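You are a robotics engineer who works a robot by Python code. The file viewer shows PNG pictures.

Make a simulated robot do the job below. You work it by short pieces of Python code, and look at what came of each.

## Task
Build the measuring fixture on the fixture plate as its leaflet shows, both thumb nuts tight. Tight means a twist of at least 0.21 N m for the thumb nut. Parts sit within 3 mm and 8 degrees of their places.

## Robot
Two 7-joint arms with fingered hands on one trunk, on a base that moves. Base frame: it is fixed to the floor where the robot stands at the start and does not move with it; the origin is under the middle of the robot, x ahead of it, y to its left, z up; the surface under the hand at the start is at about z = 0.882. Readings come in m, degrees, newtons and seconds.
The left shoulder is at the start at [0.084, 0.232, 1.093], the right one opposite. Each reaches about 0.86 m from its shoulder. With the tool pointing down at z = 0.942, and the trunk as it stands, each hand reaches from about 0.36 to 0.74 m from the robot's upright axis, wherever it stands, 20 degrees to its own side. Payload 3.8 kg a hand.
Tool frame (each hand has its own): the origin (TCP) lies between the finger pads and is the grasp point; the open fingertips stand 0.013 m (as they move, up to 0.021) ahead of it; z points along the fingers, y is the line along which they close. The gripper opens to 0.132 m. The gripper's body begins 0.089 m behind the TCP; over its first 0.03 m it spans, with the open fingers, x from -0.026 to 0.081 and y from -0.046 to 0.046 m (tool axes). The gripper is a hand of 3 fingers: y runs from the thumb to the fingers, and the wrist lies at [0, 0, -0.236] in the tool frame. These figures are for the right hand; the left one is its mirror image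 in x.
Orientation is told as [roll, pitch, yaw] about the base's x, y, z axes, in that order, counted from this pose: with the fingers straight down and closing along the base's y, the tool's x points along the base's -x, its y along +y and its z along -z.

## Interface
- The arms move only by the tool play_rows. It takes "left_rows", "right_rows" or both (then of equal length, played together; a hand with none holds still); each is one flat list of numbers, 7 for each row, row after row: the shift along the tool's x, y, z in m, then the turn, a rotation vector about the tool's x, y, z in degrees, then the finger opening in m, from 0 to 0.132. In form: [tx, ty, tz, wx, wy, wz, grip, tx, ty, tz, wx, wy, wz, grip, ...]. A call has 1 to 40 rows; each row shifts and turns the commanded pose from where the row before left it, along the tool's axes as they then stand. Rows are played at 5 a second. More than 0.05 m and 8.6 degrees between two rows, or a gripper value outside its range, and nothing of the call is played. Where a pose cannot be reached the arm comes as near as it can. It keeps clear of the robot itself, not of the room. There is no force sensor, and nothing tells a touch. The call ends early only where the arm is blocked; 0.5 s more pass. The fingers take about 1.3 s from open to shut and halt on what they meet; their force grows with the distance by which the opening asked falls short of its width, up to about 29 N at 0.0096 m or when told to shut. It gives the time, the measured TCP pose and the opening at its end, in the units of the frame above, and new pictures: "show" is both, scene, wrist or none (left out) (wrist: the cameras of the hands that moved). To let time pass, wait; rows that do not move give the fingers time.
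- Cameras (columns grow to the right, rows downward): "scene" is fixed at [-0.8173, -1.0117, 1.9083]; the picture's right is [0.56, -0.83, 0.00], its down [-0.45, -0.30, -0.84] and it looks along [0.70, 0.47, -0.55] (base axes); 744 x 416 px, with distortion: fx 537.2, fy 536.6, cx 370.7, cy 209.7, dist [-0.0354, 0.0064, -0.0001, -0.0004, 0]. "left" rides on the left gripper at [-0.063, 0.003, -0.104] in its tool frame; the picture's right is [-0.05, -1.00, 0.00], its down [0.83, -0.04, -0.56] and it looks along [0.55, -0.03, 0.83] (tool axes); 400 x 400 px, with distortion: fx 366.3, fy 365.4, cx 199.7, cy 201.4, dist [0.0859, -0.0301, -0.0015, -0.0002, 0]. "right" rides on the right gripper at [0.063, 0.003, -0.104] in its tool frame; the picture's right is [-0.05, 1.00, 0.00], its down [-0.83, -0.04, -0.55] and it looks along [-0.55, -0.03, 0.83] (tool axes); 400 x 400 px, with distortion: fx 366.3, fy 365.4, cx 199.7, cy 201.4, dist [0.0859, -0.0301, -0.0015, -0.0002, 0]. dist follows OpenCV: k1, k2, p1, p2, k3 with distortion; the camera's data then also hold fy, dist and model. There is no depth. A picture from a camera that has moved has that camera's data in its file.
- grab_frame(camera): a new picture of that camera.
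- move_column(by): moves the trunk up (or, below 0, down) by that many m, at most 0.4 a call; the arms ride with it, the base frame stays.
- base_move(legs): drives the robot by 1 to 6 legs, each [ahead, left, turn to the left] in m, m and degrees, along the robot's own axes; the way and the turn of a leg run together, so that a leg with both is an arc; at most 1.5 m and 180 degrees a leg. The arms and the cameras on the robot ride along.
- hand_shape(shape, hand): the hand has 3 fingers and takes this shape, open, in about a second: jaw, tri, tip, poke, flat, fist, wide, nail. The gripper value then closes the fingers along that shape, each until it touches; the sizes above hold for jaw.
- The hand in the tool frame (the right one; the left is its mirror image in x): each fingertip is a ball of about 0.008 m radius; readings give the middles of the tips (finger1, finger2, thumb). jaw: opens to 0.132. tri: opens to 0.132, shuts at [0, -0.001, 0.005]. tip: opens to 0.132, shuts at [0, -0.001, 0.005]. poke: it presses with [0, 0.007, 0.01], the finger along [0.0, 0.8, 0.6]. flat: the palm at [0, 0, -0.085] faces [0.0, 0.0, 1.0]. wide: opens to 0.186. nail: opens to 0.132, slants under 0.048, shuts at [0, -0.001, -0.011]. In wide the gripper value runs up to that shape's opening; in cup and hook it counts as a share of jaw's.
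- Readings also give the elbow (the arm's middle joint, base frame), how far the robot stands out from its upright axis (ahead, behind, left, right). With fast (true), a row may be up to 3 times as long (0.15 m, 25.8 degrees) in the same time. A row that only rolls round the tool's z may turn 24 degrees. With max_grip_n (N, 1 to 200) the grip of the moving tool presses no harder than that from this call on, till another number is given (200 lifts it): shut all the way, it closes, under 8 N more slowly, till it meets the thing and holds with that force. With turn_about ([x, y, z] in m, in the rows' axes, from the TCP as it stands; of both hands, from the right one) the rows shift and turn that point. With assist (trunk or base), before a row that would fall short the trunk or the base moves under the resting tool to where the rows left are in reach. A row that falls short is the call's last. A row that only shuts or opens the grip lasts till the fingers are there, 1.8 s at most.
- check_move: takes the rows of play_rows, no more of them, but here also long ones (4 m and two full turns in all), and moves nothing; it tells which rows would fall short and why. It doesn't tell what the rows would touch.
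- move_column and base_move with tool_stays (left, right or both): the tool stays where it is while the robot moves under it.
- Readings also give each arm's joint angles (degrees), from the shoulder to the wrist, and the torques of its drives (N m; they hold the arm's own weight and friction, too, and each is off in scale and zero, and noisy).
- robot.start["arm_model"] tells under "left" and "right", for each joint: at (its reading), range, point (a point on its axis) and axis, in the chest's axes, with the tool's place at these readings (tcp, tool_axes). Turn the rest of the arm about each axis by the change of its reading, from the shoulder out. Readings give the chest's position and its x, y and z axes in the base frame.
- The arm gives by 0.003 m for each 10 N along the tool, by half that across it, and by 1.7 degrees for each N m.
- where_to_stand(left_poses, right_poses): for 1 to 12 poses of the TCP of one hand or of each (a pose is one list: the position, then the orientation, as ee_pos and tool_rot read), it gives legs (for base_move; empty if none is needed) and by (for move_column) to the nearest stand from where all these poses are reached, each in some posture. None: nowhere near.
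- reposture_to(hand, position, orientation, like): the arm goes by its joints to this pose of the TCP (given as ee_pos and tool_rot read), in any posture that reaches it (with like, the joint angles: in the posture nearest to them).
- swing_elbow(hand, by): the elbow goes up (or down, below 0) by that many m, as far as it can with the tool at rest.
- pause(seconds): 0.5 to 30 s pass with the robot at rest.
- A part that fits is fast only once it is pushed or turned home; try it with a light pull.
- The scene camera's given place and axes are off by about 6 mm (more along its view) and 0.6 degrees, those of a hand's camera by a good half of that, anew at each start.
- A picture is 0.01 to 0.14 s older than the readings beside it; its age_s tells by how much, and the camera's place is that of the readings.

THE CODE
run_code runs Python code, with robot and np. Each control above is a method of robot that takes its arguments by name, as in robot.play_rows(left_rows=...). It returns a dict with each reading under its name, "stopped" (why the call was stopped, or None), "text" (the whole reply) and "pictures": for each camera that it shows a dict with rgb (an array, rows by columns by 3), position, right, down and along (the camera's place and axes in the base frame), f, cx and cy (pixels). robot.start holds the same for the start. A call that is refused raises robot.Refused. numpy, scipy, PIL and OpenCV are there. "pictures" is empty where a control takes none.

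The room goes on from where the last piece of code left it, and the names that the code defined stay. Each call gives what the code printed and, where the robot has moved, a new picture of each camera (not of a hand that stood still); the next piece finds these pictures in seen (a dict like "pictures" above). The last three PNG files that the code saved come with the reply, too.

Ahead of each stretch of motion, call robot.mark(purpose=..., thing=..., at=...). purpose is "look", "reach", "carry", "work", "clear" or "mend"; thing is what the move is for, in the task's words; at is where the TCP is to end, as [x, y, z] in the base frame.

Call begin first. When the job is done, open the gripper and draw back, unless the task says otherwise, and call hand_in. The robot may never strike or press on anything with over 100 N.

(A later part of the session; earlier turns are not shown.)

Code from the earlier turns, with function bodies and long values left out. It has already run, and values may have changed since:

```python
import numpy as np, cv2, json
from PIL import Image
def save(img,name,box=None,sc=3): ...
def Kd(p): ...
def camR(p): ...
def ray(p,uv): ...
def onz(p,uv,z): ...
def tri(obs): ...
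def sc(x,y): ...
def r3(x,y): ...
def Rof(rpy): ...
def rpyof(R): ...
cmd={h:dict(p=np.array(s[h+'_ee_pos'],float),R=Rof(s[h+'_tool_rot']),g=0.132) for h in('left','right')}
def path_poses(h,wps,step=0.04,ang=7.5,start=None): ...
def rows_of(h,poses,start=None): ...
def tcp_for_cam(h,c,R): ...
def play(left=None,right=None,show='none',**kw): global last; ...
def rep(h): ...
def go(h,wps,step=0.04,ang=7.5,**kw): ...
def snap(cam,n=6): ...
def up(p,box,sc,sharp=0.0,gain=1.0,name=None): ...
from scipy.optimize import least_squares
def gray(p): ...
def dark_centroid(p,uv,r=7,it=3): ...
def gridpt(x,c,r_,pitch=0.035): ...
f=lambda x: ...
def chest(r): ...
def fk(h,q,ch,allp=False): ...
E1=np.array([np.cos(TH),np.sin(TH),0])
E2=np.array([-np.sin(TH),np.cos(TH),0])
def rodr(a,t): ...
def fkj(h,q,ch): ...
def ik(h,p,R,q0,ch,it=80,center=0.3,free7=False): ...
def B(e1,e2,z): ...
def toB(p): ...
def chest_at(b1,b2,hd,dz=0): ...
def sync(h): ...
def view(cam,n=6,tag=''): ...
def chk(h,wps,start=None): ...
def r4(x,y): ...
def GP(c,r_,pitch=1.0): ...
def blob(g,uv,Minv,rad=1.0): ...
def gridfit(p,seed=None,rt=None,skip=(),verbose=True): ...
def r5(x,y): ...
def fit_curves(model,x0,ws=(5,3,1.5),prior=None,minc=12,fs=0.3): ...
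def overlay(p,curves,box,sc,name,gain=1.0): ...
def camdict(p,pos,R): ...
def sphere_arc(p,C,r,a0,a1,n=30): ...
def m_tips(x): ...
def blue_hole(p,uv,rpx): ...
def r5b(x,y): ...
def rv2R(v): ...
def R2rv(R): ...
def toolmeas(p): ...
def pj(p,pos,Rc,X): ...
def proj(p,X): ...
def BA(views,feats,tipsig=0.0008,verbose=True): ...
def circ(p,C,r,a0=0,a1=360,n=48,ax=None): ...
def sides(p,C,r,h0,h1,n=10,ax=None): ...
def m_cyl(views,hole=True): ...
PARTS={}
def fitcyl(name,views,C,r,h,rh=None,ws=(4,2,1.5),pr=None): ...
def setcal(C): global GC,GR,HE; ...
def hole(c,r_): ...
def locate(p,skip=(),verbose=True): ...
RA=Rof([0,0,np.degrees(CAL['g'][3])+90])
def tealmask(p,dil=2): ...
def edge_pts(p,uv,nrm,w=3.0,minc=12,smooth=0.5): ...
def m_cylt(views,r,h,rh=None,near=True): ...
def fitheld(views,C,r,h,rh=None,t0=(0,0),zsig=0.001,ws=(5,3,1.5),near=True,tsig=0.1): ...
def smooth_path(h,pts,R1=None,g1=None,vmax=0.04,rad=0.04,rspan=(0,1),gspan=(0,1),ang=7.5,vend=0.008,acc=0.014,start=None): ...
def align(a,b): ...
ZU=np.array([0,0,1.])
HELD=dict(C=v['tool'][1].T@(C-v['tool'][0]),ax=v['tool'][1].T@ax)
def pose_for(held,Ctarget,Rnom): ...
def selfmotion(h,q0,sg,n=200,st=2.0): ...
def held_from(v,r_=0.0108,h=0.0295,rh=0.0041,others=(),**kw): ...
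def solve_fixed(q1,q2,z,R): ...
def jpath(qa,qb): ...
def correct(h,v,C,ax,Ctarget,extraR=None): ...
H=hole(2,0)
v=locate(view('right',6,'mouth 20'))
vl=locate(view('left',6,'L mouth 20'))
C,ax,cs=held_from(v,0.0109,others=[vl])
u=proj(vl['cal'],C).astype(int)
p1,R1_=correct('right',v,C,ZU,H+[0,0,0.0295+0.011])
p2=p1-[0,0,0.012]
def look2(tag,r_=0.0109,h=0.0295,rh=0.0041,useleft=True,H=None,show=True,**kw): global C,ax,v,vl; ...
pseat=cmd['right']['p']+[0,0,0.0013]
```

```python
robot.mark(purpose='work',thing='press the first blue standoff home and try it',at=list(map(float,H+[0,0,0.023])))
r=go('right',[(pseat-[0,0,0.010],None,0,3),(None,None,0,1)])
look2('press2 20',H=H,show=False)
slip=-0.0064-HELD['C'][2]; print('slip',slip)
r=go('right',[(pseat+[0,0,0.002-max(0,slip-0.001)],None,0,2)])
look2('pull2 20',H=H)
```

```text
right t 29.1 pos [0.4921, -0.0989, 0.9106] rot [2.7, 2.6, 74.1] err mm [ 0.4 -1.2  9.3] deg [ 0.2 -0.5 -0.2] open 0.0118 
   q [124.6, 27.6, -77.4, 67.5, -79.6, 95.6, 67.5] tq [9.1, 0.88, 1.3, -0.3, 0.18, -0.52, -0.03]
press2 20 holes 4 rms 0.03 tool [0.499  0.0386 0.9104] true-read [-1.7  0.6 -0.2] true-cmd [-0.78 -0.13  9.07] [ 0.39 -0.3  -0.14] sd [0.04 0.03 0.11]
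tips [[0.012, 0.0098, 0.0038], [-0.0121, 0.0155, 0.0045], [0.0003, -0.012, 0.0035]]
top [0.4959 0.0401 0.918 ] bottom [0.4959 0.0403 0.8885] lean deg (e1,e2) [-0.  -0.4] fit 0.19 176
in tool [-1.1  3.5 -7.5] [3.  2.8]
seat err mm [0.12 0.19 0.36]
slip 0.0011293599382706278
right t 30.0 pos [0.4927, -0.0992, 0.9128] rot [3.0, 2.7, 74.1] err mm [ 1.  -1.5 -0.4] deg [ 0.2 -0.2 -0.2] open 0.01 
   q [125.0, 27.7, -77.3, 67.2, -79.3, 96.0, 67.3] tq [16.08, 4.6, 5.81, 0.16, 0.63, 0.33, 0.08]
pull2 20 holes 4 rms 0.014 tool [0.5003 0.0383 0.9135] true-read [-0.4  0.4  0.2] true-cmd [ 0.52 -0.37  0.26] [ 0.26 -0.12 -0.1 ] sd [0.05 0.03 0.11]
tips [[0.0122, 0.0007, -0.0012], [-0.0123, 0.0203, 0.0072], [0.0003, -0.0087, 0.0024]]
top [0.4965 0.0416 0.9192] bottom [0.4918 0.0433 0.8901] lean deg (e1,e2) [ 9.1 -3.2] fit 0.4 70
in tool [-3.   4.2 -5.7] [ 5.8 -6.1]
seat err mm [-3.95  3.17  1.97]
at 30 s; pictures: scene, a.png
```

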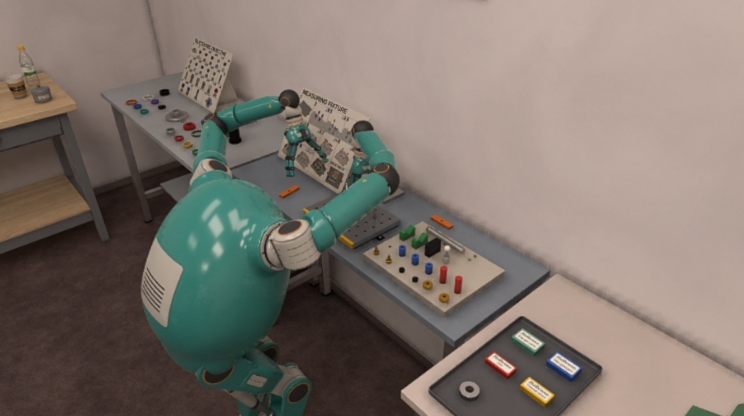

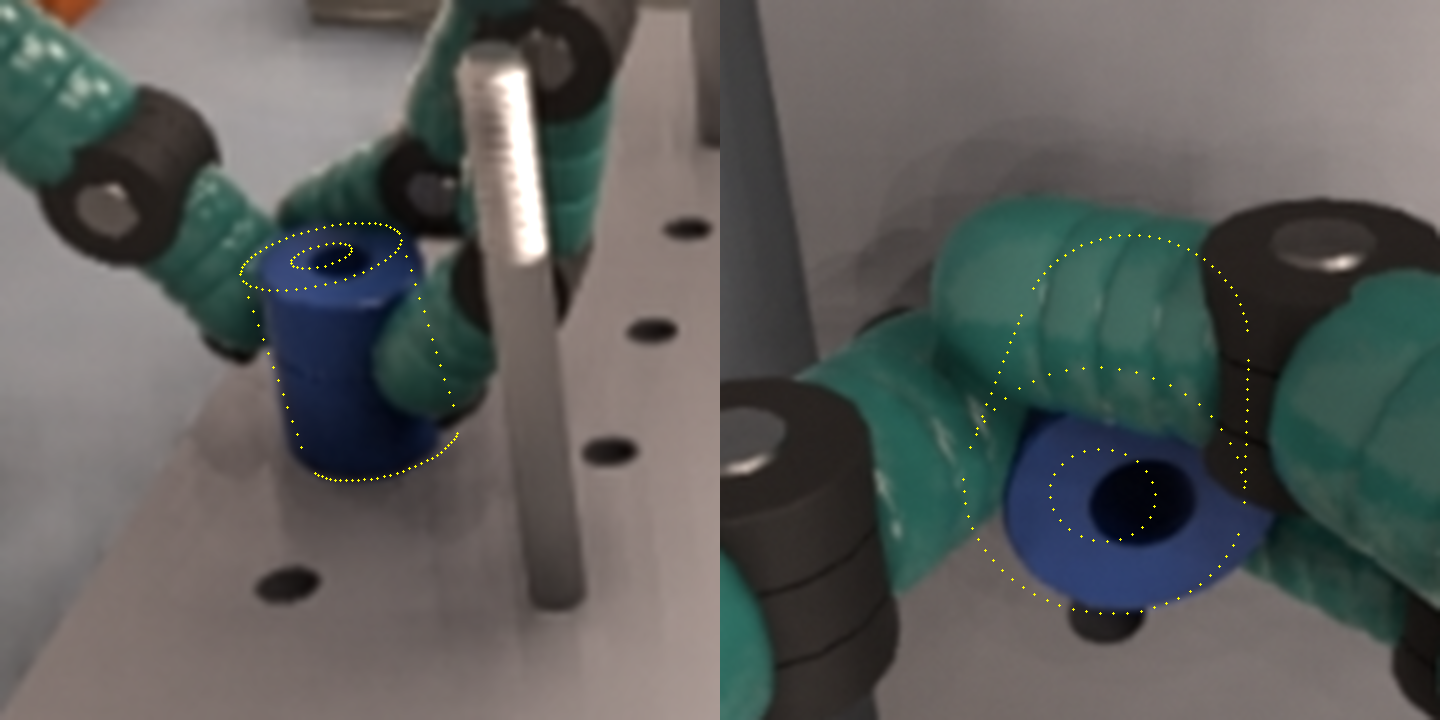

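```python
robot.mark(purpose='clear',thing='first blue standoff',at=list(map(float,H+[0,0,0.05])))
r=go('right',[(pseat-0.001*E2,None,0.016,1),(None,None,0.036,2)])
v=locate(view('right',5,'rel 20')); vl=locate(view('left',5,'L rel 20'),verbose=False); print(v['tips'])
C,ax,cs=fitheld([v,vl],H+[0,0,0.03],0.0109,0.0295,0.0041); print('seat err mm',np.round(toB(C-ax*0.0295-H)*1000,2))
def show2(v,vl,cs,Cc,name='a.png',boxr=(110,85,290,265)):
    u=np.clip(proj(vl['cal'],Cc).astype(int),65,335)
    a=overlay(vl['cal'],[c[1] for c in cs if c[0] is vl['cal']],(u[0]-60,u[1]-60,u[0]+60,u[1]+60),6,None,1.2)[::-1,::-1]
    b=overlay(v['cal'],[c[1] for c in cs if c[0] is v['cal']],boxr,4,None,1.4)
    Image.fromarray(np.concatenate([a,b],1)).save(name)
show2(v,vl,cs,C-ax*0.015)
```

```text
right t 31.5 pos [0.4915, -0.099, 0.9124] rot [3.0, 2.8, 74.1] err mm [ 0.1 -0.3  1.1] deg [ 0.1 -0.1 -0.2] open 0.0352 
   q [124.8, 27.8, -77.4, 67.8, -79.4, 95.9, 67.6] tq [17.31, 4.89, 5.56, -0.97, 0.07, 0.09, -0.02]
rel 20 holes 5 rms 0.033 tool [0.4985 0.0377 0.9116] true-read [-1.   0.4 -0.8] true-cmd [-1.35 -0.01  0.3 ] [ 0.12 -0.07 -0.02] sd [0.04 0.03 0.09]
[[ 0.0117  0.0268  0.0049]
 [-0.0114  0.0259  0.0044]
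 [-0.0005 -0.0273  0.0046]]
top [0.4958 0.0402 0.9181] bottom [0.4958 0.0404 0.8886] lean deg (e1,e2) [-0.  -0.4] fit 0.19 259
seat err mm [0.03 0.26 0.43]
at 32 s; pictures: scene, right, a.png
```

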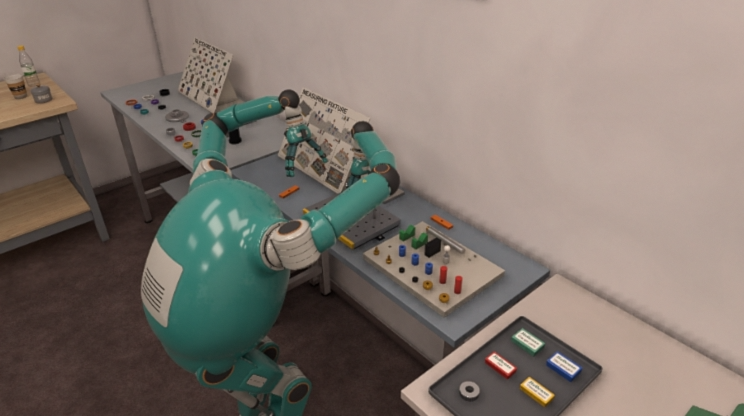

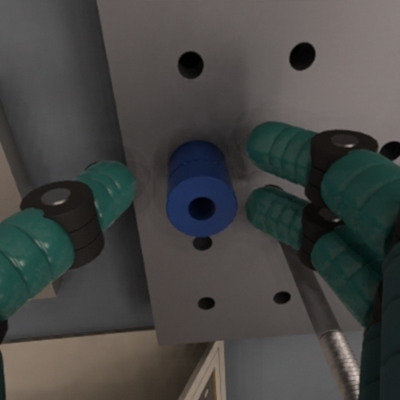

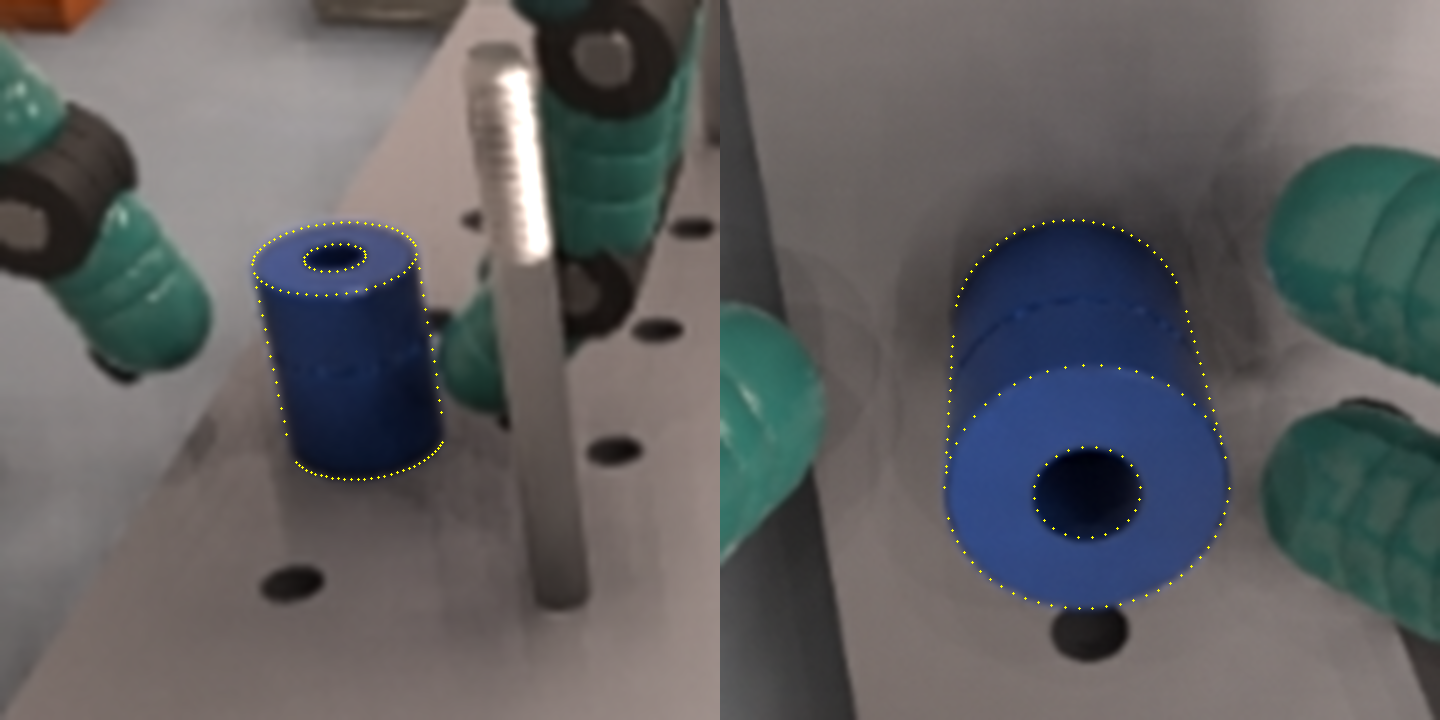

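```python
def run(h,ps,**kw):
    t=robot.check_move(**{h+'_rows':rows_of(h,ps[:40])})['text']
    if not t.startswith('every'): print('CHECK',t); raise SystemExit('not in reach')
    return play(**{h:ps},**kw)
def over(h,target,zc,R=None,g=None,rad=0.04,**kw):
    p0=cmd[h]['p']; pts_=[]
    if zc-p0[2]>0.004: pts_.append(np.r_[p0[:2],zc])
    if zc-target[2]>0.004: pts_.append(np.r_[target[:2],zc])
    kw.setdefault('rspan',(0.12,0.88)); kw.setdefault('gspan',(0.2,0.85))
    return smooth_path(h,pts_+[target],R,g,rad=rad,**kw)
def fl(x): return [float(a) for a in x]
OFFT=-0.0014*E1
b=PARTS['b2'][:3].copy(); b[2]=0.9123
tg=np.r_[b[:2],0.927]+0.0027*E1
robot.mark(purpose='reach',thing='second blue standoff',at=fl(tg-[0,0,0.021]))
r=run('right',over('right',tg-OFFT,0.995,RA,0.035))
v=locate(view('right',5,'pre b2'))
C,ax,cs=fitheld([v],b,0.0109,0.0295,0.0041,zsig=0.0001,tsig=0.002); print('part in tool',v['tool'][1].T@(C-v['tool'][0])*1000)
```

```text
right t 34.8 pos [0.3155, -0.3667, 0.9268] rot [0.0, 0.2, 74.1] err mm [-0.3 -0.7 -0.2] deg [-0.2  0.1 -0.2] open 0.0354 
   q [111.8, 87.7, -70.5, 119.8, -75.3, 91.2, 59.0] tq [9.72, 3.28, 5.62, -1.25, 0.01, -0.01, 0.05]
pre b2 holes 5 rms 0.013 tool [ 0.402  -0.2667  0.9271] true-read [-1.2  0.6 -0.2] true-cmd [-0.85  0.41  0.12] [-0.17  0.04 -0.09] sd [0.29 0.21 0.32]
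top [ 0.3989 -0.2669  0.9119] bottom [ 0.399  -0.2667  0.8824] lean deg (e1,e2) [-0.1 -0.3] fit 0.23 133
part in tool [ 0.0955  3.1128 15.1953]
at 35 s; pictures: scene, right
```

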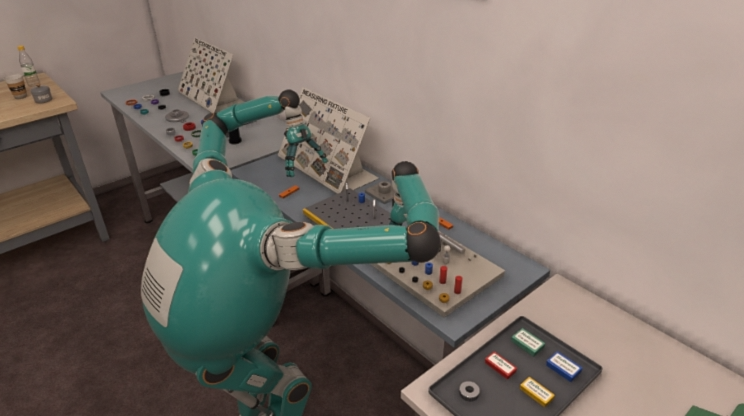

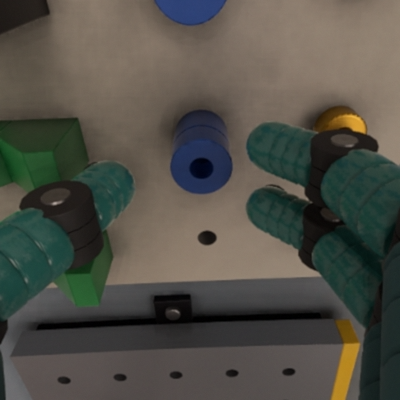

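```python
def aim_grasp(v,C,want):
    """commanded position that puts point C at 'want' in the tool frame"""
    tp,tR=v['tool']; return v['cmd']['p']+(np.array(C)-tR@np.array(want)-tp)
pg=aim_grasp(v,C,[0.0002,0.0027,-0.0065])
r=go('right',[(pg,None,0.035,2),(None,None,0.0125,1),(None,None,0.0125,1)])
v=locate(view('right',5,'grip b2')); print(v['tips'].tolist())
HELD=dict(C=np.array([0.0002,0.0027,-0.0065]),ax=np.array([0,0,-1.]))
C,ax,cs=held_from(v,0.0109,zsig=0.0002)
overlay(v['cal'],[c[1] for c in cs],(110,85,290,265),5,'a.png',1.5)
```

```text
right t 36.9 pos [0.3144, -0.3652, 0.9047] rot [0.0, 0.2, 74.1] err mm [-1.   0.7 -0.6] deg [-0.2  0.1 -0.2] open 0.0153 
   q [109.3, 87.5, -71.4, 120.8, -77.7, 88.7, 59.3] tq [10.41, 4.11, 5.93, -1.32, 0.01, 0.04, -0.01]
grip b2 holes 0 rms None tool [ 0.4019 -0.2668  0.9048] true-read [0. 0. 0.] true-cmd [-0.6   0.32 -0.55] [-0.26  0.02 -0.27] sd [0.7 0.7 0.7]
[[0.0118, 0.0133, 0.0042], [-0.0113, 0.0155, 0.0047], [0.0005, -0.0137, 0.0032]]
top [ 0.399  -0.2649  0.9111] bottom [ 0.3998 -0.2653  0.8817] lean deg (e1,e2) [-1.5  0.9] fit 0.23 93
in tool [-1.9  2.9 -6.4] [-0.6  1.5]
at 37 s; pictures: scene, right, a.png
```

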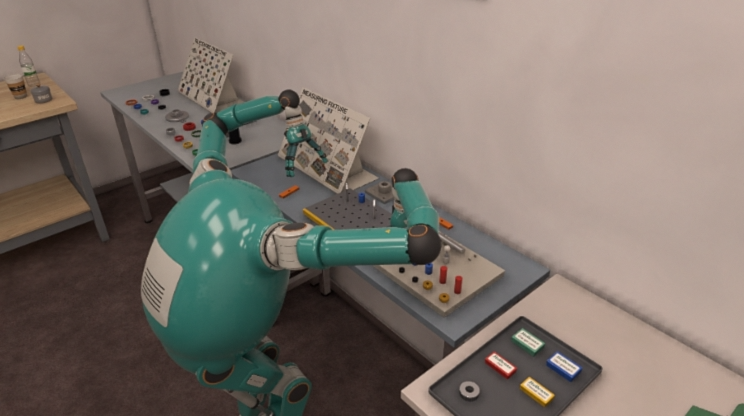

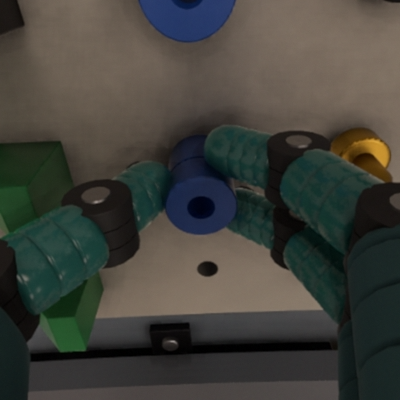

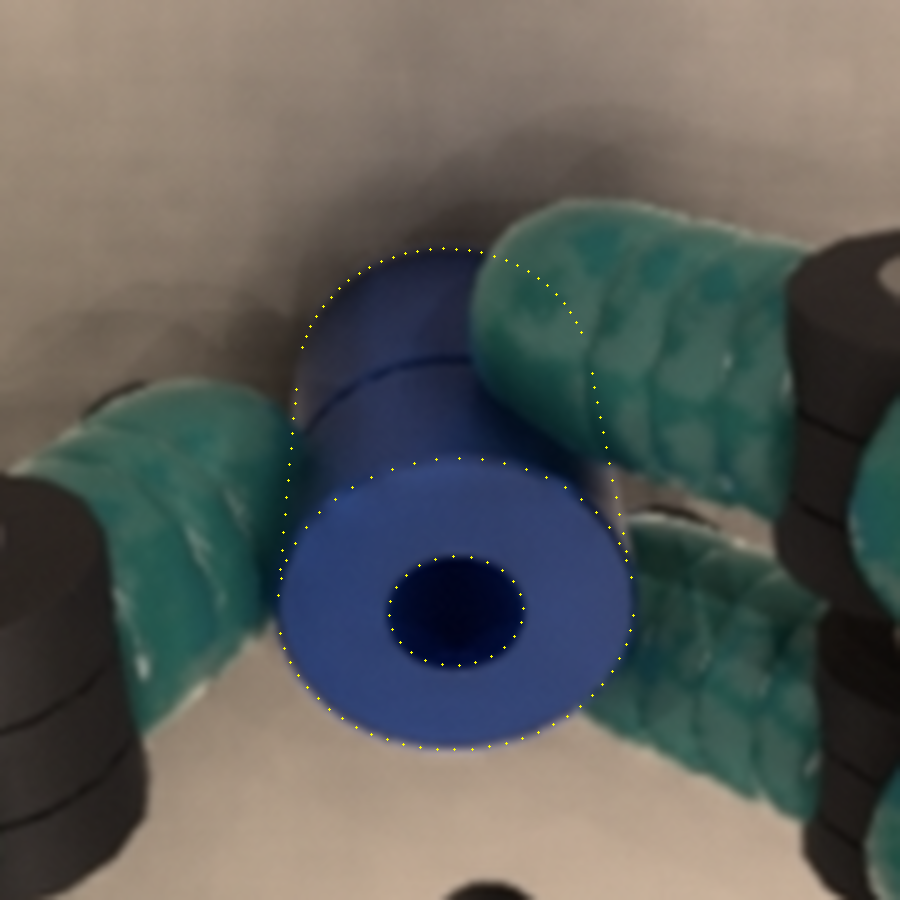

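```python
H=hole(2,2)
robot.mark(purpose='carry',thing='second blue standoff',at=fl(H+[0,0,0.023]))
p0=cmd['right']['p'].copy()
r=go('right',[(p0+[0,0,0.016],None,None,2),(p0+[0,0,0.045],None,None,2)])
v=locate(view('right',5,'lift b2')); print(v['tips'].tolist())
HELD['C']=np.array([-0.0012,0.0029,-0.0072])
C,ax,cs=held_from(v,0.0109,zsig=0.0003)
overlay(v['cal'],[c[1] for c in cs],(110,85,290,265),5,'a.png',1.5)
```

```text
right t 38.2 pos [0.3136, -0.3655, 0.9505] rot [0.0, 0.2, 74.1] err mm [-1.8  0.4  0.2] deg [-0.2  0.1 -0.2] open 0.0153 
   q [113.3, 87.7, -68.1, 118.6, -73.0, 94.5, 58.7] tq [10.01, 2.98, 5.76, -1.75, -0.05, 0.07, -0.01]
lift b2 holes 9 rms 0.021 tool [ 0.4013 -0.2672  0.9502] true-read [-0.1 -0.3 -0.4] true-cmd [-1.12 -0.1  -0.12] [-0.18  0.04 -0.17] sd [0.2  0.15 0.23]
[[0.0115, 0.013, 0.0032], [-0.0122, 0.0172, 0.0055], [0.0005, -0.0137, 0.0032]]
top [ 0.3984 -0.2651  0.9561] bottom [ 0.399  -0.2659  0.9266] lean deg (e1,e2) [-1.3  1.7] fit 0.17 97
in tool [-2.1  3.  -5.9] [-1.5  1.3]
at 38 s; pictures: scene, right, a.png
```

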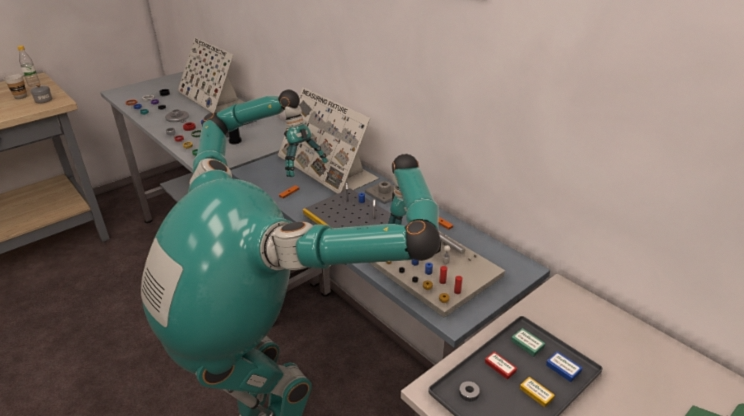

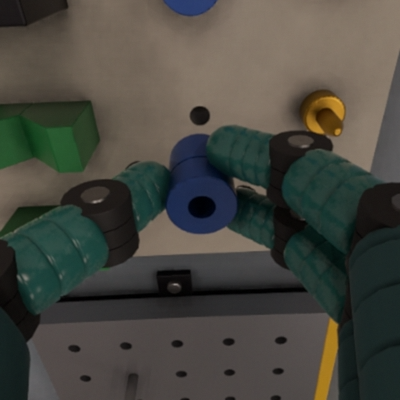

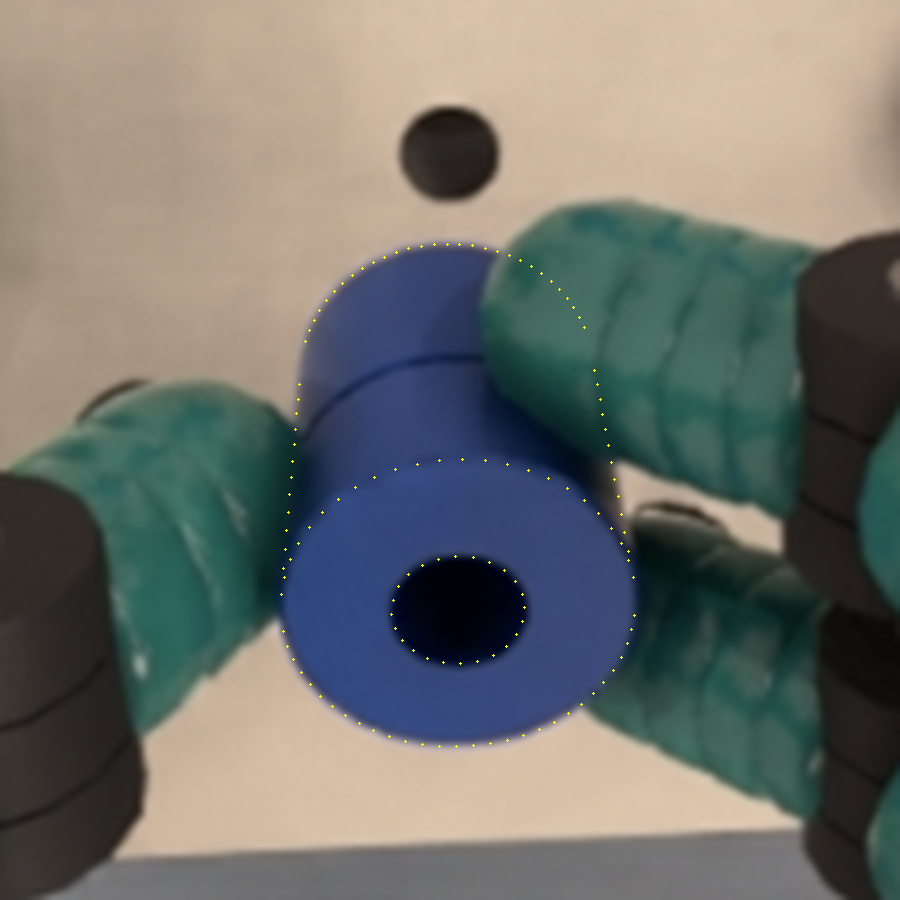

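```python
HELD['C']=np.array([-0.0013,0.003,-0.0072])
OFFP=-0.0008*E1
pt,Rt=pose_for(HELD,H+[0,0,0.0295+0.0135+0.005],RA)
p0=cmd['right']['p']
ps=smooth_path('right',[B(.392,-.2,0.985),B(.392,-.03,0.975),np.r_[(pt-OFFP)[:2],0.965],pt-OFFP],Rt,rad=0.04)
print([np.round(toB(q[0]),3).tolist() for q in ps])
```

```text
[[0.401, -0.261, 0.954], [0.399, -0.242, 0.963], [0.395, -0.212, 0.976], [0.392, -0.175, 0.983], [0.392, -0.138, 0.981], [0.392, -0.101, 0.979], [0.392, -0.064, 0.977], [0.398, -0.027, 0.974], [0.411, 0.007, 0.97], [0.425, 0.034, 0.956], [0.427, 0.039, 0.936], [0.427, 0.039, 0.929]]
at 38 s; pictures: none, as the robot has not moved
```

```python
r=run('right',ps)
look2('hover 22',r_=0.01085,H=H)
```

```text
right t 41.0 pos [0.4224, -0.0781, 0.929] rot [1.4, -1.5, 74.3] err mm [ 0.4 -0.2  0.1] deg [-0.   0.1 -0. ] open 0.0151 
   q [124.9, 36.1, -75.0, 91.3, -77.2, 90.8, 83.1] tq [15.57, 4.73, 6.43, -0.87, 0.05, -0.06, 0.06]
hover 22 holes 7 rms 0.064 tool [0.4262 0.0389 0.9281] true-read [-1.2  0.2 -1. ] true-cmd [-1.15 -0.13 -0.76] [ 0.03 -0.01  0.  ] sd [0.05 0.04 0.06]
tips [[0.0123, 0.0145, 0.0045], [-0.0128, 0.0157, 0.0054], [0.0005, -0.0137, 0.0032]]
top [0.4239 0.0397 0.9352] bottom [0.4235 0.0401 0.9057] lean deg (e1,e2) [ 0.7 -0.7] fit 0.16 195
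in tool [-1.   2.5 -7. ] [-0.8  0.6]
seat err mm [-0.25 -0.02 17.54]
at 41 s; pictures: scene, right, a.png
```

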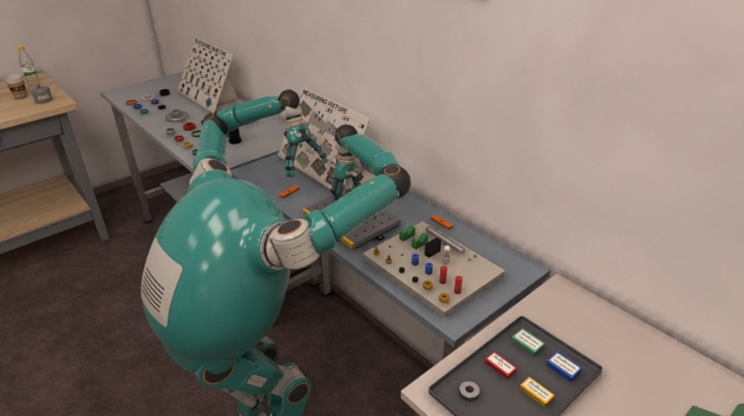

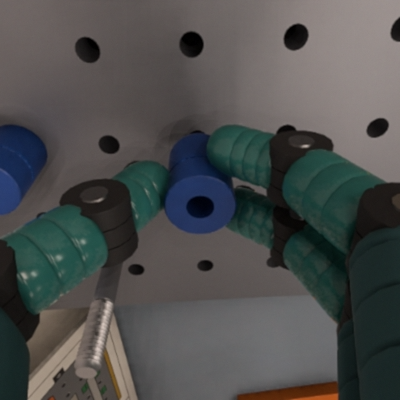

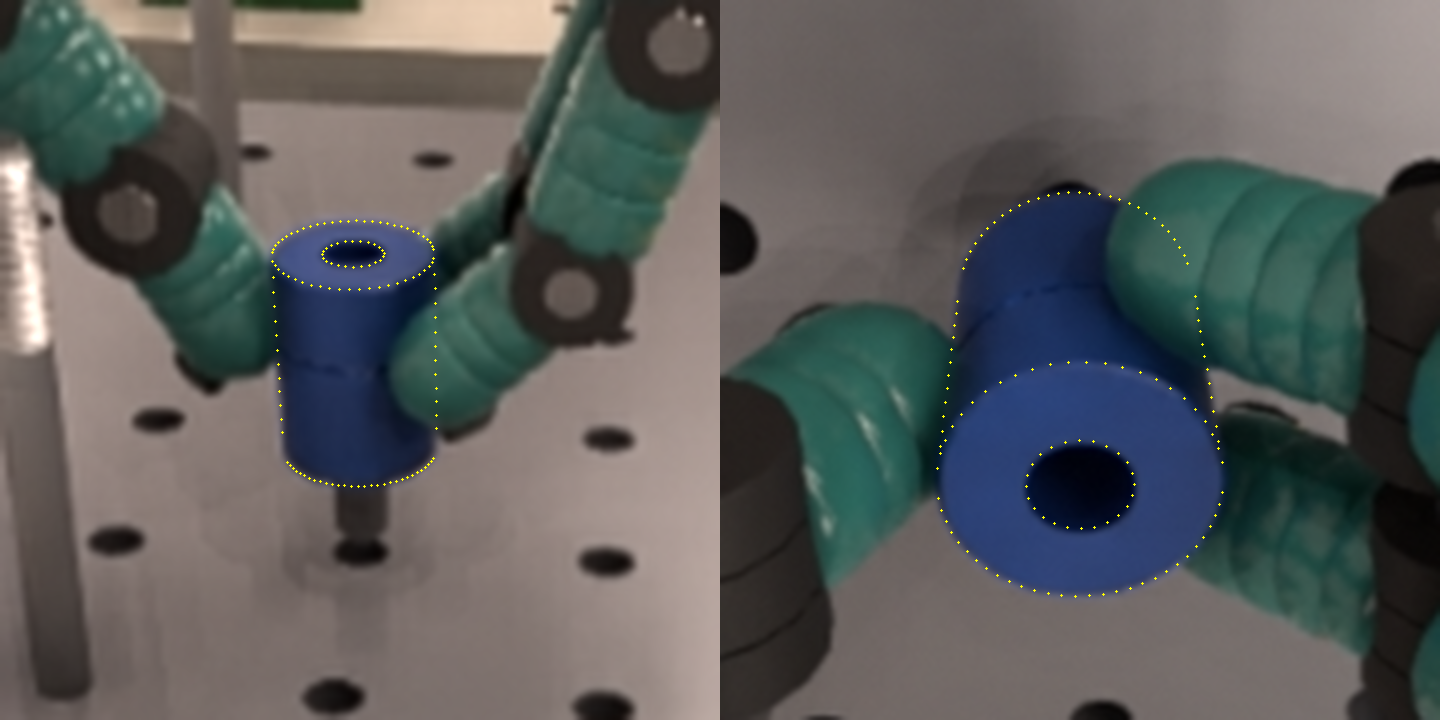

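```python
def insert(h,v,C,ax,H,hh,peg=0.0135,press=0.0025,tiltgain=1.0):
    a=ZU+(ax-ZU)*tiltgain; a/=np.linalg.norm(a)
    # keep the peg tip as the reference point
    tip=C-ax*(hh+peg); dR=align(a,ZU); tp,tR=v['tool']
    newtp=(H+[0,0,-0.001])-dR@(tip-tp); p1=v['cmd']['p']+(newtp-tp); R1=dR@v['cmd']['R']
    p0=p1.copy(); p0[2]=min(cmd[h]['p'][2],p1[2]+0.003)
    p2=p1-[0,0,peg-0.001+press]
    return go(h,[(p0,R1,None,1),(p1-[0,0,0.002],None,None,1),(p2,None,None,3)])
robot.mark(purpose='work',thing='press the second blue standoff home',at=fl(H+[0,0,0.023]))
r=insert('right',v,C,ax,H,0.030,tiltgain=0.7)
look2('seat 22',r_=0.01085,H=H)
```

```text
right t 42.3 pos [0.4213, -0.0783, 0.9096] rot [1.0, -1.3, 74.3] err mm [-0.9 -0.5  0.2] deg [ 0.3  0.1 -0. ] open 0.0152 
   q [123.5, 35.7, -76.1, 92.1, -79.1, 89.4, 83.7] tq [14.26, 3.92, 5.23, -0.98, -0.02, -0.07, -0.01]
seat 22 holes 7 rms 0.067 tool [0.4267 0.0391 0.9104] true-read [ 0.1  1.2 -0. ] true-cmd [-0.79 -0.06  1.  ] [0.28 0.13 0.03] sd [0.03 0.02 0.05]
tips [[0.0119, 0.0143, 0.0042], [-0.0128, 0.0157, 0.0054], [0.0005, -0.0137, 0.0032]]
top [0.4242 0.0401 0.9181] bottom [0.4241 0.0401 0.8886] lean deg (e1,e2) [ 0.2 -0. ] fit 0.21 189
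in tool [-1.2  2.7 -7.7] [-1.3  0.7]
seat err mm [0.31 0.03 0.44]
at 42 s; pictures: scene, right, a.png
```

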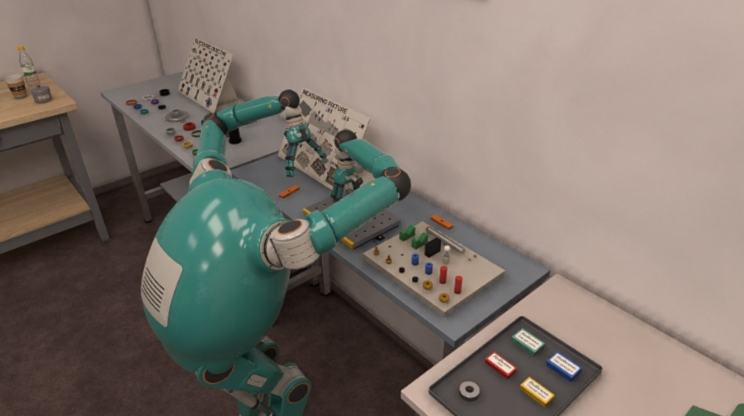

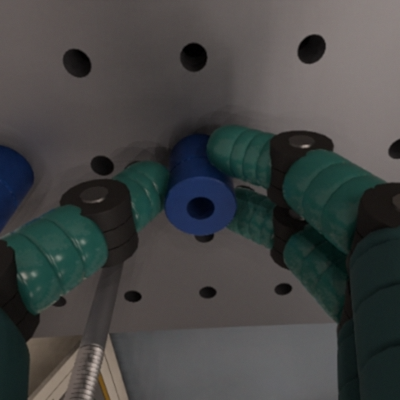

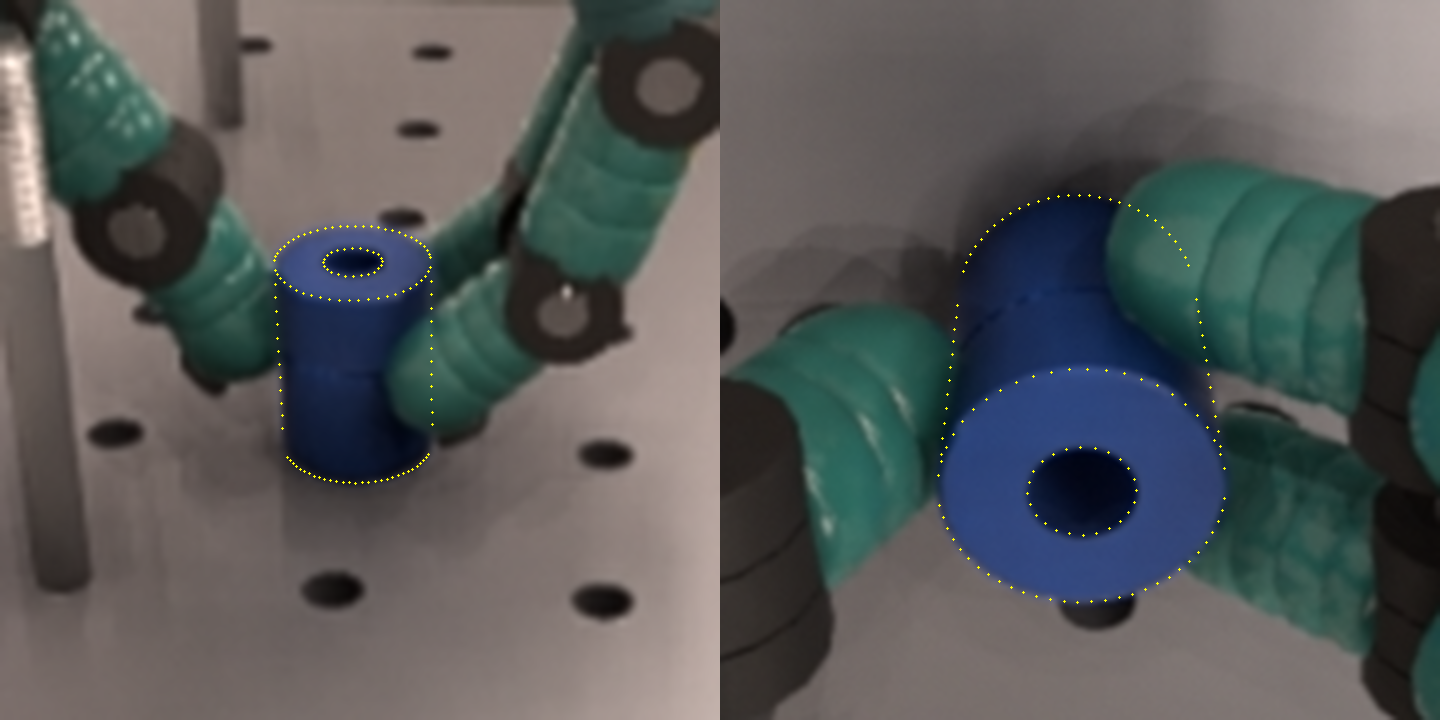

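```python
def release(h,g,what,n=2,dz=0.001):
    robot.mark(purpose='clear',thing=what,at=fl(cmd[h]['p']+[0,0,0.05]))
    return go(h,[(cmd[h]['p']+[0,0,dz],None,g,1),(None,None,g,1)])
def tray_view(tag,n=5):
    v=locate(view('right',n,tag),verbose=False)
    if len(v['holes'])<4:
        tp=0.3*v['tool'][0]+0.7*(v['cmd']['p']+OFFT); R=v['tool'][1]
        v['tool']=(tp,R); v['cal']=camdict(v,tp+R@HE['right'][0],R@HE['right'][1]); v['off']=tp-v['cmd']['p']
    print(tag,'holes',len(v['holes']),'tool',toB(v['tool'][0]),'off',np.round(toB(v['off'])*1000,1),'tips',v['tips'].tolist())
    return v
OFFT=-0.0009*E1
def fetch_blue(key,name,zc=0.995):
    global v,C,ax,HELD
    b=PARTS[key][:3].copy(); b[2]=0.9123
    tg=np.r_[b[:2],0.927]+0.0027*E1
    robot.mark(purpose='reach',thing=name,at=fl(tg-[0,0,0.021]))
    run('right',over('right',tg-OFFT,zc,RA,0.035))
    v=tray_view('pre '+key)
    C,ax,cs=fitheld([v],b,0.01085,0.0295,0.0041,zsig=0.00002,tsig=0.002); it=v['tool'][1].T@(C-v['tool'][0]); print('part in tool',it*1000)
    assert np.linalg.norm(it-[0,0.0027,0.0147])<0.003
    pg=aim_grasp(v,C,[0.0,0.0027,-0.0065])
    r=go('right',[(pg,None,0.035,2),(None,None,0.0125,1),(None,None,0.0125,1)])
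    assert 0.0125<r['right_opening']<0.019
    HELD=dict(C=np.array([-0.001,0.0027,-0.007]),ax=np.array([0,0,-1.]))
release('right',0.035,'second blue standoff')
fetch_blue('b3','third blue standoff')
H=hole(4,0)
robot.mark(purpose='carry',thing='third blue standoff',at=fl(H+[0,0,0.023]))
pt,Rt=pose_for(HELD,H+[0,0,0.0295+0.0135+0.005],RA); p0=cmd['right']['p']
ps=[(p0+[0,0,0.008],cmd['right']['R'],0.0125),(p0+[0,0,0.018],cmd['right']['R'],0.0125)]
ps+=smooth_path('right',[np.r_[p0[:2],1.015],np.r_[(pt-OFFP)[:2],1.015],pt-OFFP],Rt,rad=0.035,start=dict(p=ps[-1][0],R=ps[-1][1],g=0.0125))
print([np.round(toB(q[0]),3).tolist() for q in ps])
r=run('right',ps)
look2('hover 40',r_=0.01085,H=H)
```

```text
right t 43.1 pos [0.4213, -0.0783, 0.9095] rot [0.9, -1.2, 74.4] err mm [-0.9 -0.5 -0.9] deg [0.2 0.  0.1] open 0.0231 
   q [123.5, 35.7, -76.1, 92.1, -79.0, 89.5, 83.7] tq [15.41, 4.07, 6.06, -0.97, 0.04, 0.0, 0.03]
right t 46.6 pos [0.3008, -0.4207, 0.9266] rot [0.0, 0.0, 74.5] err mm [ 0.7 -0.9 -0.4] deg [-0.  -0.   0.2] open 0.0338 
   q [106.4, 95.7, -68.5, 117.9, -75.3, 90.3, 48.3] tq [9.06, 4.99, 5.96, -1.25, 0.04, 0.0, 0.05]
pre b3 holes 0 tool [ 0.4019 -0.3237  0.9271] off [-0.5 -0.6  0.1] tips [[0.0119, 0.025, 0.0044], [-0.0125, 0.0261, 0.0047], [0.0002, -0.0255, 0.0054]]
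top [ 0.3992 -0.3224  0.9123] bottom [ 0.3992 -0.3224  0.8828] lean deg (e1,e2) [-0. -0.] fit 0.21 133
part in tool [-1.3222  2.6555 14.8516]
right t 48.9 pos [0.3003, -0.4177, 0.9062] rot [0.0, -0.1, 74.5] err mm [-0.2  0.8  0.6] deg [ 0.1 -0.   0.2] open 0.0151 
   q [104.0, 95.1, -69.4, 119.0, -77.5, 87.5, 49.1] tq [9.46, 4.71, 6.12, -1.45, -0.02, -0.03, -0.01]
[[0.402, -0.322, 0.914], [0.402, -0.322, 0.924], [0.402, -0.322, 0.931], [0.402, -0.322, 0.951], [0.402, -0.322, 0.985], [0.409, -0.303, 1.013], [0.421, -0.268, 1.015], [0.432, -0.233, 1.015], [0.444, -0.198, 1.015], [0.456, -0.162, 1.015], [0.468, -0.127, 1.015], [0.479, -0.092, 1.015], [0.491, -0.057, 1.014], [0.499, -0.034, 0.99], [0.499, -0.033, 0.957], [0.499, -0.033, 0.937], [0.499, -0.033, 0.929]]
right t 52.8 pos [0.4728, -0.1666, 0.9288] rot [0.0, 0.0, 74.5] err mm [ 1.  -0.1 -0.4] deg [-0.  -0.   0.2] open 0.0156 
   q [121.7, 42.5, -74.3, 83.8, -80.7, 94.2, 68.6] tq [16.71, 5.05, 6.53, -1.28, 0.03, -0.06, -0.07]
hover 40 holes 0 rms None tool [ 0.5001 -0.0328  0.9293] true-read [0. 0. 0.] true-cmd [0.88 0.13 0.14] [ 0.02 -0.01  0.13] sd [0.7 0.7 0.7]
tips [[0.0123, 0.0138, 0.0047], [-0.0114, 0.0142, 0.0052], [0.0005, -0.0163, 0.0035]]
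top [ 0.4991 -0.0338  0.9373] bottom [ 0.4991 -0.033   0.9078] lean deg (e1,e2) [ 0.2 -1.5] fit 0.25 199
in tool [ 1.   1.  -7.9] [ 1.5 -0.2]
seat err mm [ 3.3  -1.11 19.59]
at 53 s; pictures: scene, right, a.png
```

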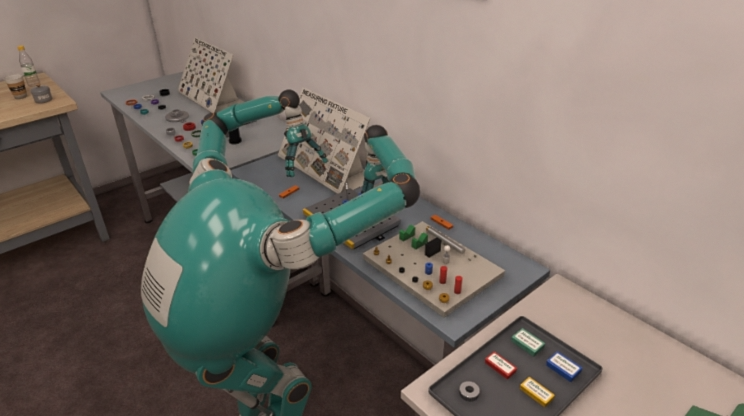

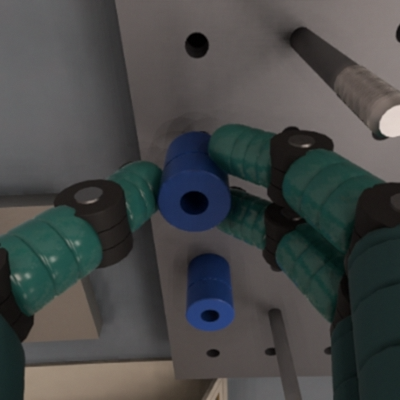

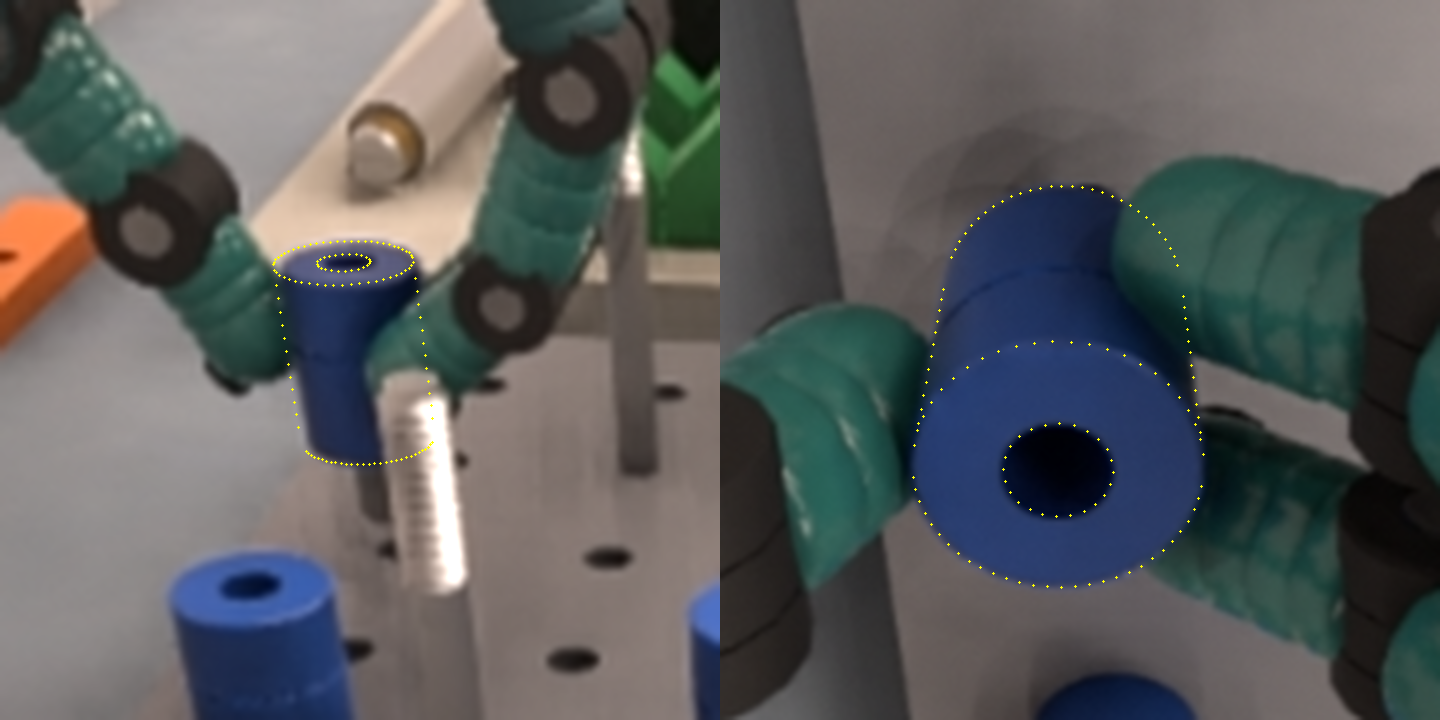

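```python
LM={('g',c,r_):(hole(c,r_),0.004) for c in range(7) for r_ in range(5) if not(r_==1 and c in(1,5))}
def seat_lm(c,r_,top=None):
    LM.pop(('g',c,r_),None)
    if top: LM[('s',c,r_)]=(hole(c,r_)+[0,0,top],0.0041)
seat_lm(2,0,0.0299); seat_lm(2,2,0.0299)
for i,k in enumerate(['b1','b2','b3']): LM[('t',k)]=(np.r_[PARTS[k][:2],0.8824],0.0041)
def locate(p,verbose=True,psig=0.0007):
    h=p['cam']; tp,tR=toolmeas(p); g=gray(p); gb=p['avg'][...,2]
    def cp(d):
        R=tR@rv2R(d[3:]); return tp+d[:3]+R@HE[h][0],R@HE[h][1],R
    d=np.zeros(6); obs={}; o=None; tm=tealmask(p,2)
    for it,tol in enumerate((9,2.0,1.0)):
        a,b,R=cp(d); obs={}
        for k,(X,rr) in LM.items():
            if ((X-a)@b)[2]<0.04: continue
            xc=(X-a)@b
            if max(abs(xc[0]),abs(xc[1]))>0.6*xc[2]: continue
            u=pj(p,a,b,np.array([X,X+[rr,0,0],X+[0,rr,0]]))
            if np.abs(u[0]-200).max()>196: continue
            M=(u[1:]-u[0]).T
            if np.linalg.svd(M)[1][1]<1.0: continue
            bl=blob(gb if k[0]=='s' else g,u[0],np.linalg.inv(M))
            if bl and 0.75<bl[1]<1.45 and bl[2]<0.5 and np.linalg.norm(bl[0]-u[0])<tol and not tm[int(bl[0][1]),int(bl[0][0])]: obs[k]=bl[0]
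        X=np.array([LM[k][0] for k in obs]).reshape(-1,3); U=np.array(list(obs.values())).reshape(-1,2); W=np.array([0.1 if k[0]=='g' else 0.4 for k in obs])
        def res(d):
            a,b,_=cp(d); return np.r_[((pj(p,a,b,X)-U)/W[:,None]).ravel() if len(X) else [],d[:3]/psig,d[3:]/np.radians(0.12)]
        o=least_squares(res,d,x_scale=1e-3,loss='soft_l1',f_scale=2); d=o.x
    a,b,R=cp(d); sd=np.sqrt(np.diag(np.linalg.inv(o.jac.T@o.jac)))[:3]
    p['lm']=obs; p['holes']={k[1:]:u for k,u in obs.items() if k[0]=='g'}; p['sd']=sd
    p['cal']=camdict(p,a,b); p['tool']=(tp+d[:3],R); p['toolcam']=camdict(p,*HE[h])
    p['off']=p['tool'][0]-p['cmd']['p']; p['roff']=R2rv(R@p['cmd']['R'].T)
    if verbose: print(p['tag'],'marks',len(obs),'rms',np.round(np.sqrt(np.mean(o.fun[:-6]**2)),2) if len(X) else None,'tool',toB(p['tool'][0]),'true-read',np.round(toB(d[:3])*1000,1),'true-cmd',np.round(toB(p['off'])*1000,2),np.round(np.degrees(toB(p['roff'])),2),'sd',np.round(sd*1000,2))
    return p
def tray_view(tag,n=5):
    v=locate(view('right',n,tag)); print('   tips',v['tips'].tolist()); return v
locate(v);print(v['lm'].keys()); locate(vl); print([k for k in vl['lm'] if k[0]!='g'])
C,ax,cs=held_from(v,0.01085,others=[vl]); print('seat err mm',np.round(toB(C-ax*0.0295-H)*1000,2))
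for k in[(2,0),(2,2)]: fitheld([vl],hole(*k)+[0,0,0.0299],0.01085,0.0295,0.0041,zsig=0.0002)
```

```text
hover 40 marks 4 rms 0.99 tool [ 0.4992 -0.0327  0.9287] true-read [-1.   0.  -0.6] true-cmd [-0.08  0.17 -0.47] [0.08 0.03 0.05] sd [0.07 0.04 0.27]
dict_keys([('g', 0, 0), ('g', 0, 1), ('g', 5, 0), ('s', 2, 0)])
L hover 40 marks 28 rms 0.45 tool [0.3983 0.2185 0.9916] true-read [-0.6 -0.4 -0.7] true-cmd [-1.72 -1.47  1.63] [-0.08  0.03  0.08] sd [0.08 0.08 0.11]
[('s', 2, 0), ('s', 2, 2), ('t', 'b1')]
top [ 0.4983 -0.0341  0.9371] bottom [ 0.498  -0.0332  0.9076] lean deg (e1,e2) [ 0.5 -1.9] fit 0.2 201
in tool [ 1.4  0.9 -8.4] [ 1.8 -0.5]
seat err mm [ 2.24 -1.25 19.41]
top [0.496  0.0396 0.9176] bottom [0.4962 0.0393 0.8881] lean deg (e1,e2) [-0.5  0.7] fit 0.1 135
top [0.424  0.0405 0.918 ] bottom [0.4242 0.0401 0.8885] lean deg (e1,e2) [-0.4  0.7] fit 0.11 132
at 53 s; pictures: none, as the robot has not moved
```

```python
def insert(h,v,C,ax,H,hh,peg=0.0135,press=0.0025,tiltgain=1.0):
    a=ZU+(ax-ZU)*tiltgain; a/=np.linalg.norm(a)
    tip=C-ax*(hh+peg); dR=align(a,ZU); tp,tR=v['tool']
    newtp=(H+[0,0,-0.001])-dR@(tip-tp); p1=v['cmd']['p']+(newtp-tp); R1=dR@v['cmd']['R']
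    p0=p1.copy(); p0[2]=min(cmd[h]['p'][2],p1[2]+0.0035)
    p2=p1-[0,0,peg-0.001+press]
    return go(h,[(p0,R1,None,1),(p1+[0,0,0.001],None,None,1),(p1-[0,0,0.003],None,None,1),(p2,None,None,3)])
robot.mark(purpose='work',thing='press the third blue standoff home',at=fl(H+[0,0,0.023]))
r=insert('right',v,C,ax,H,0.030,tiltgain=0.8)
look2('seat 40',r_=0.01085,H=H)
```

```text
right t 54.5 pos [0.4707, -0.1641, 0.9079] rot [-0.6, 1.5, 74.2] err mm [0.7 0.1 0.1] deg [-0.  -0.2 -0.1] open 0.0156 
   q [120.6, 41.6, -75.7, 84.8, -82.7, 93.2, 70.0] tq [14.64, 3.48, 5.18, -1.06, -0.01, -0.04, -0.03]
seat 40 marks 6 rms 0.55 tool [ 0.4971 -0.031   0.9086] true-read [-0.5  0.3 -0.2] true-cmd [0.23 0.21 0.87] [ 0.27 -0.14  0.07] sd [0.04 0.03 0.12]
tips [[0.0123, 0.0138, 0.0047], [-0.0121, 0.0127, 0.0041], [0.0005, -0.0163, 0.0035]]
top [ 0.4959 -0.0323  0.918 ] bottom [ 0.4959 -0.032   0.8885] lean deg (e1,e2) [-0.  -0.6] fit 0.22 179
in tool [ 1.6  1.2 -9.4] [ 1.9 -0.5]
seat err mm [ 0.13 -0.11  0.33]
at 54 s; pictures: scene, right, a.png
```

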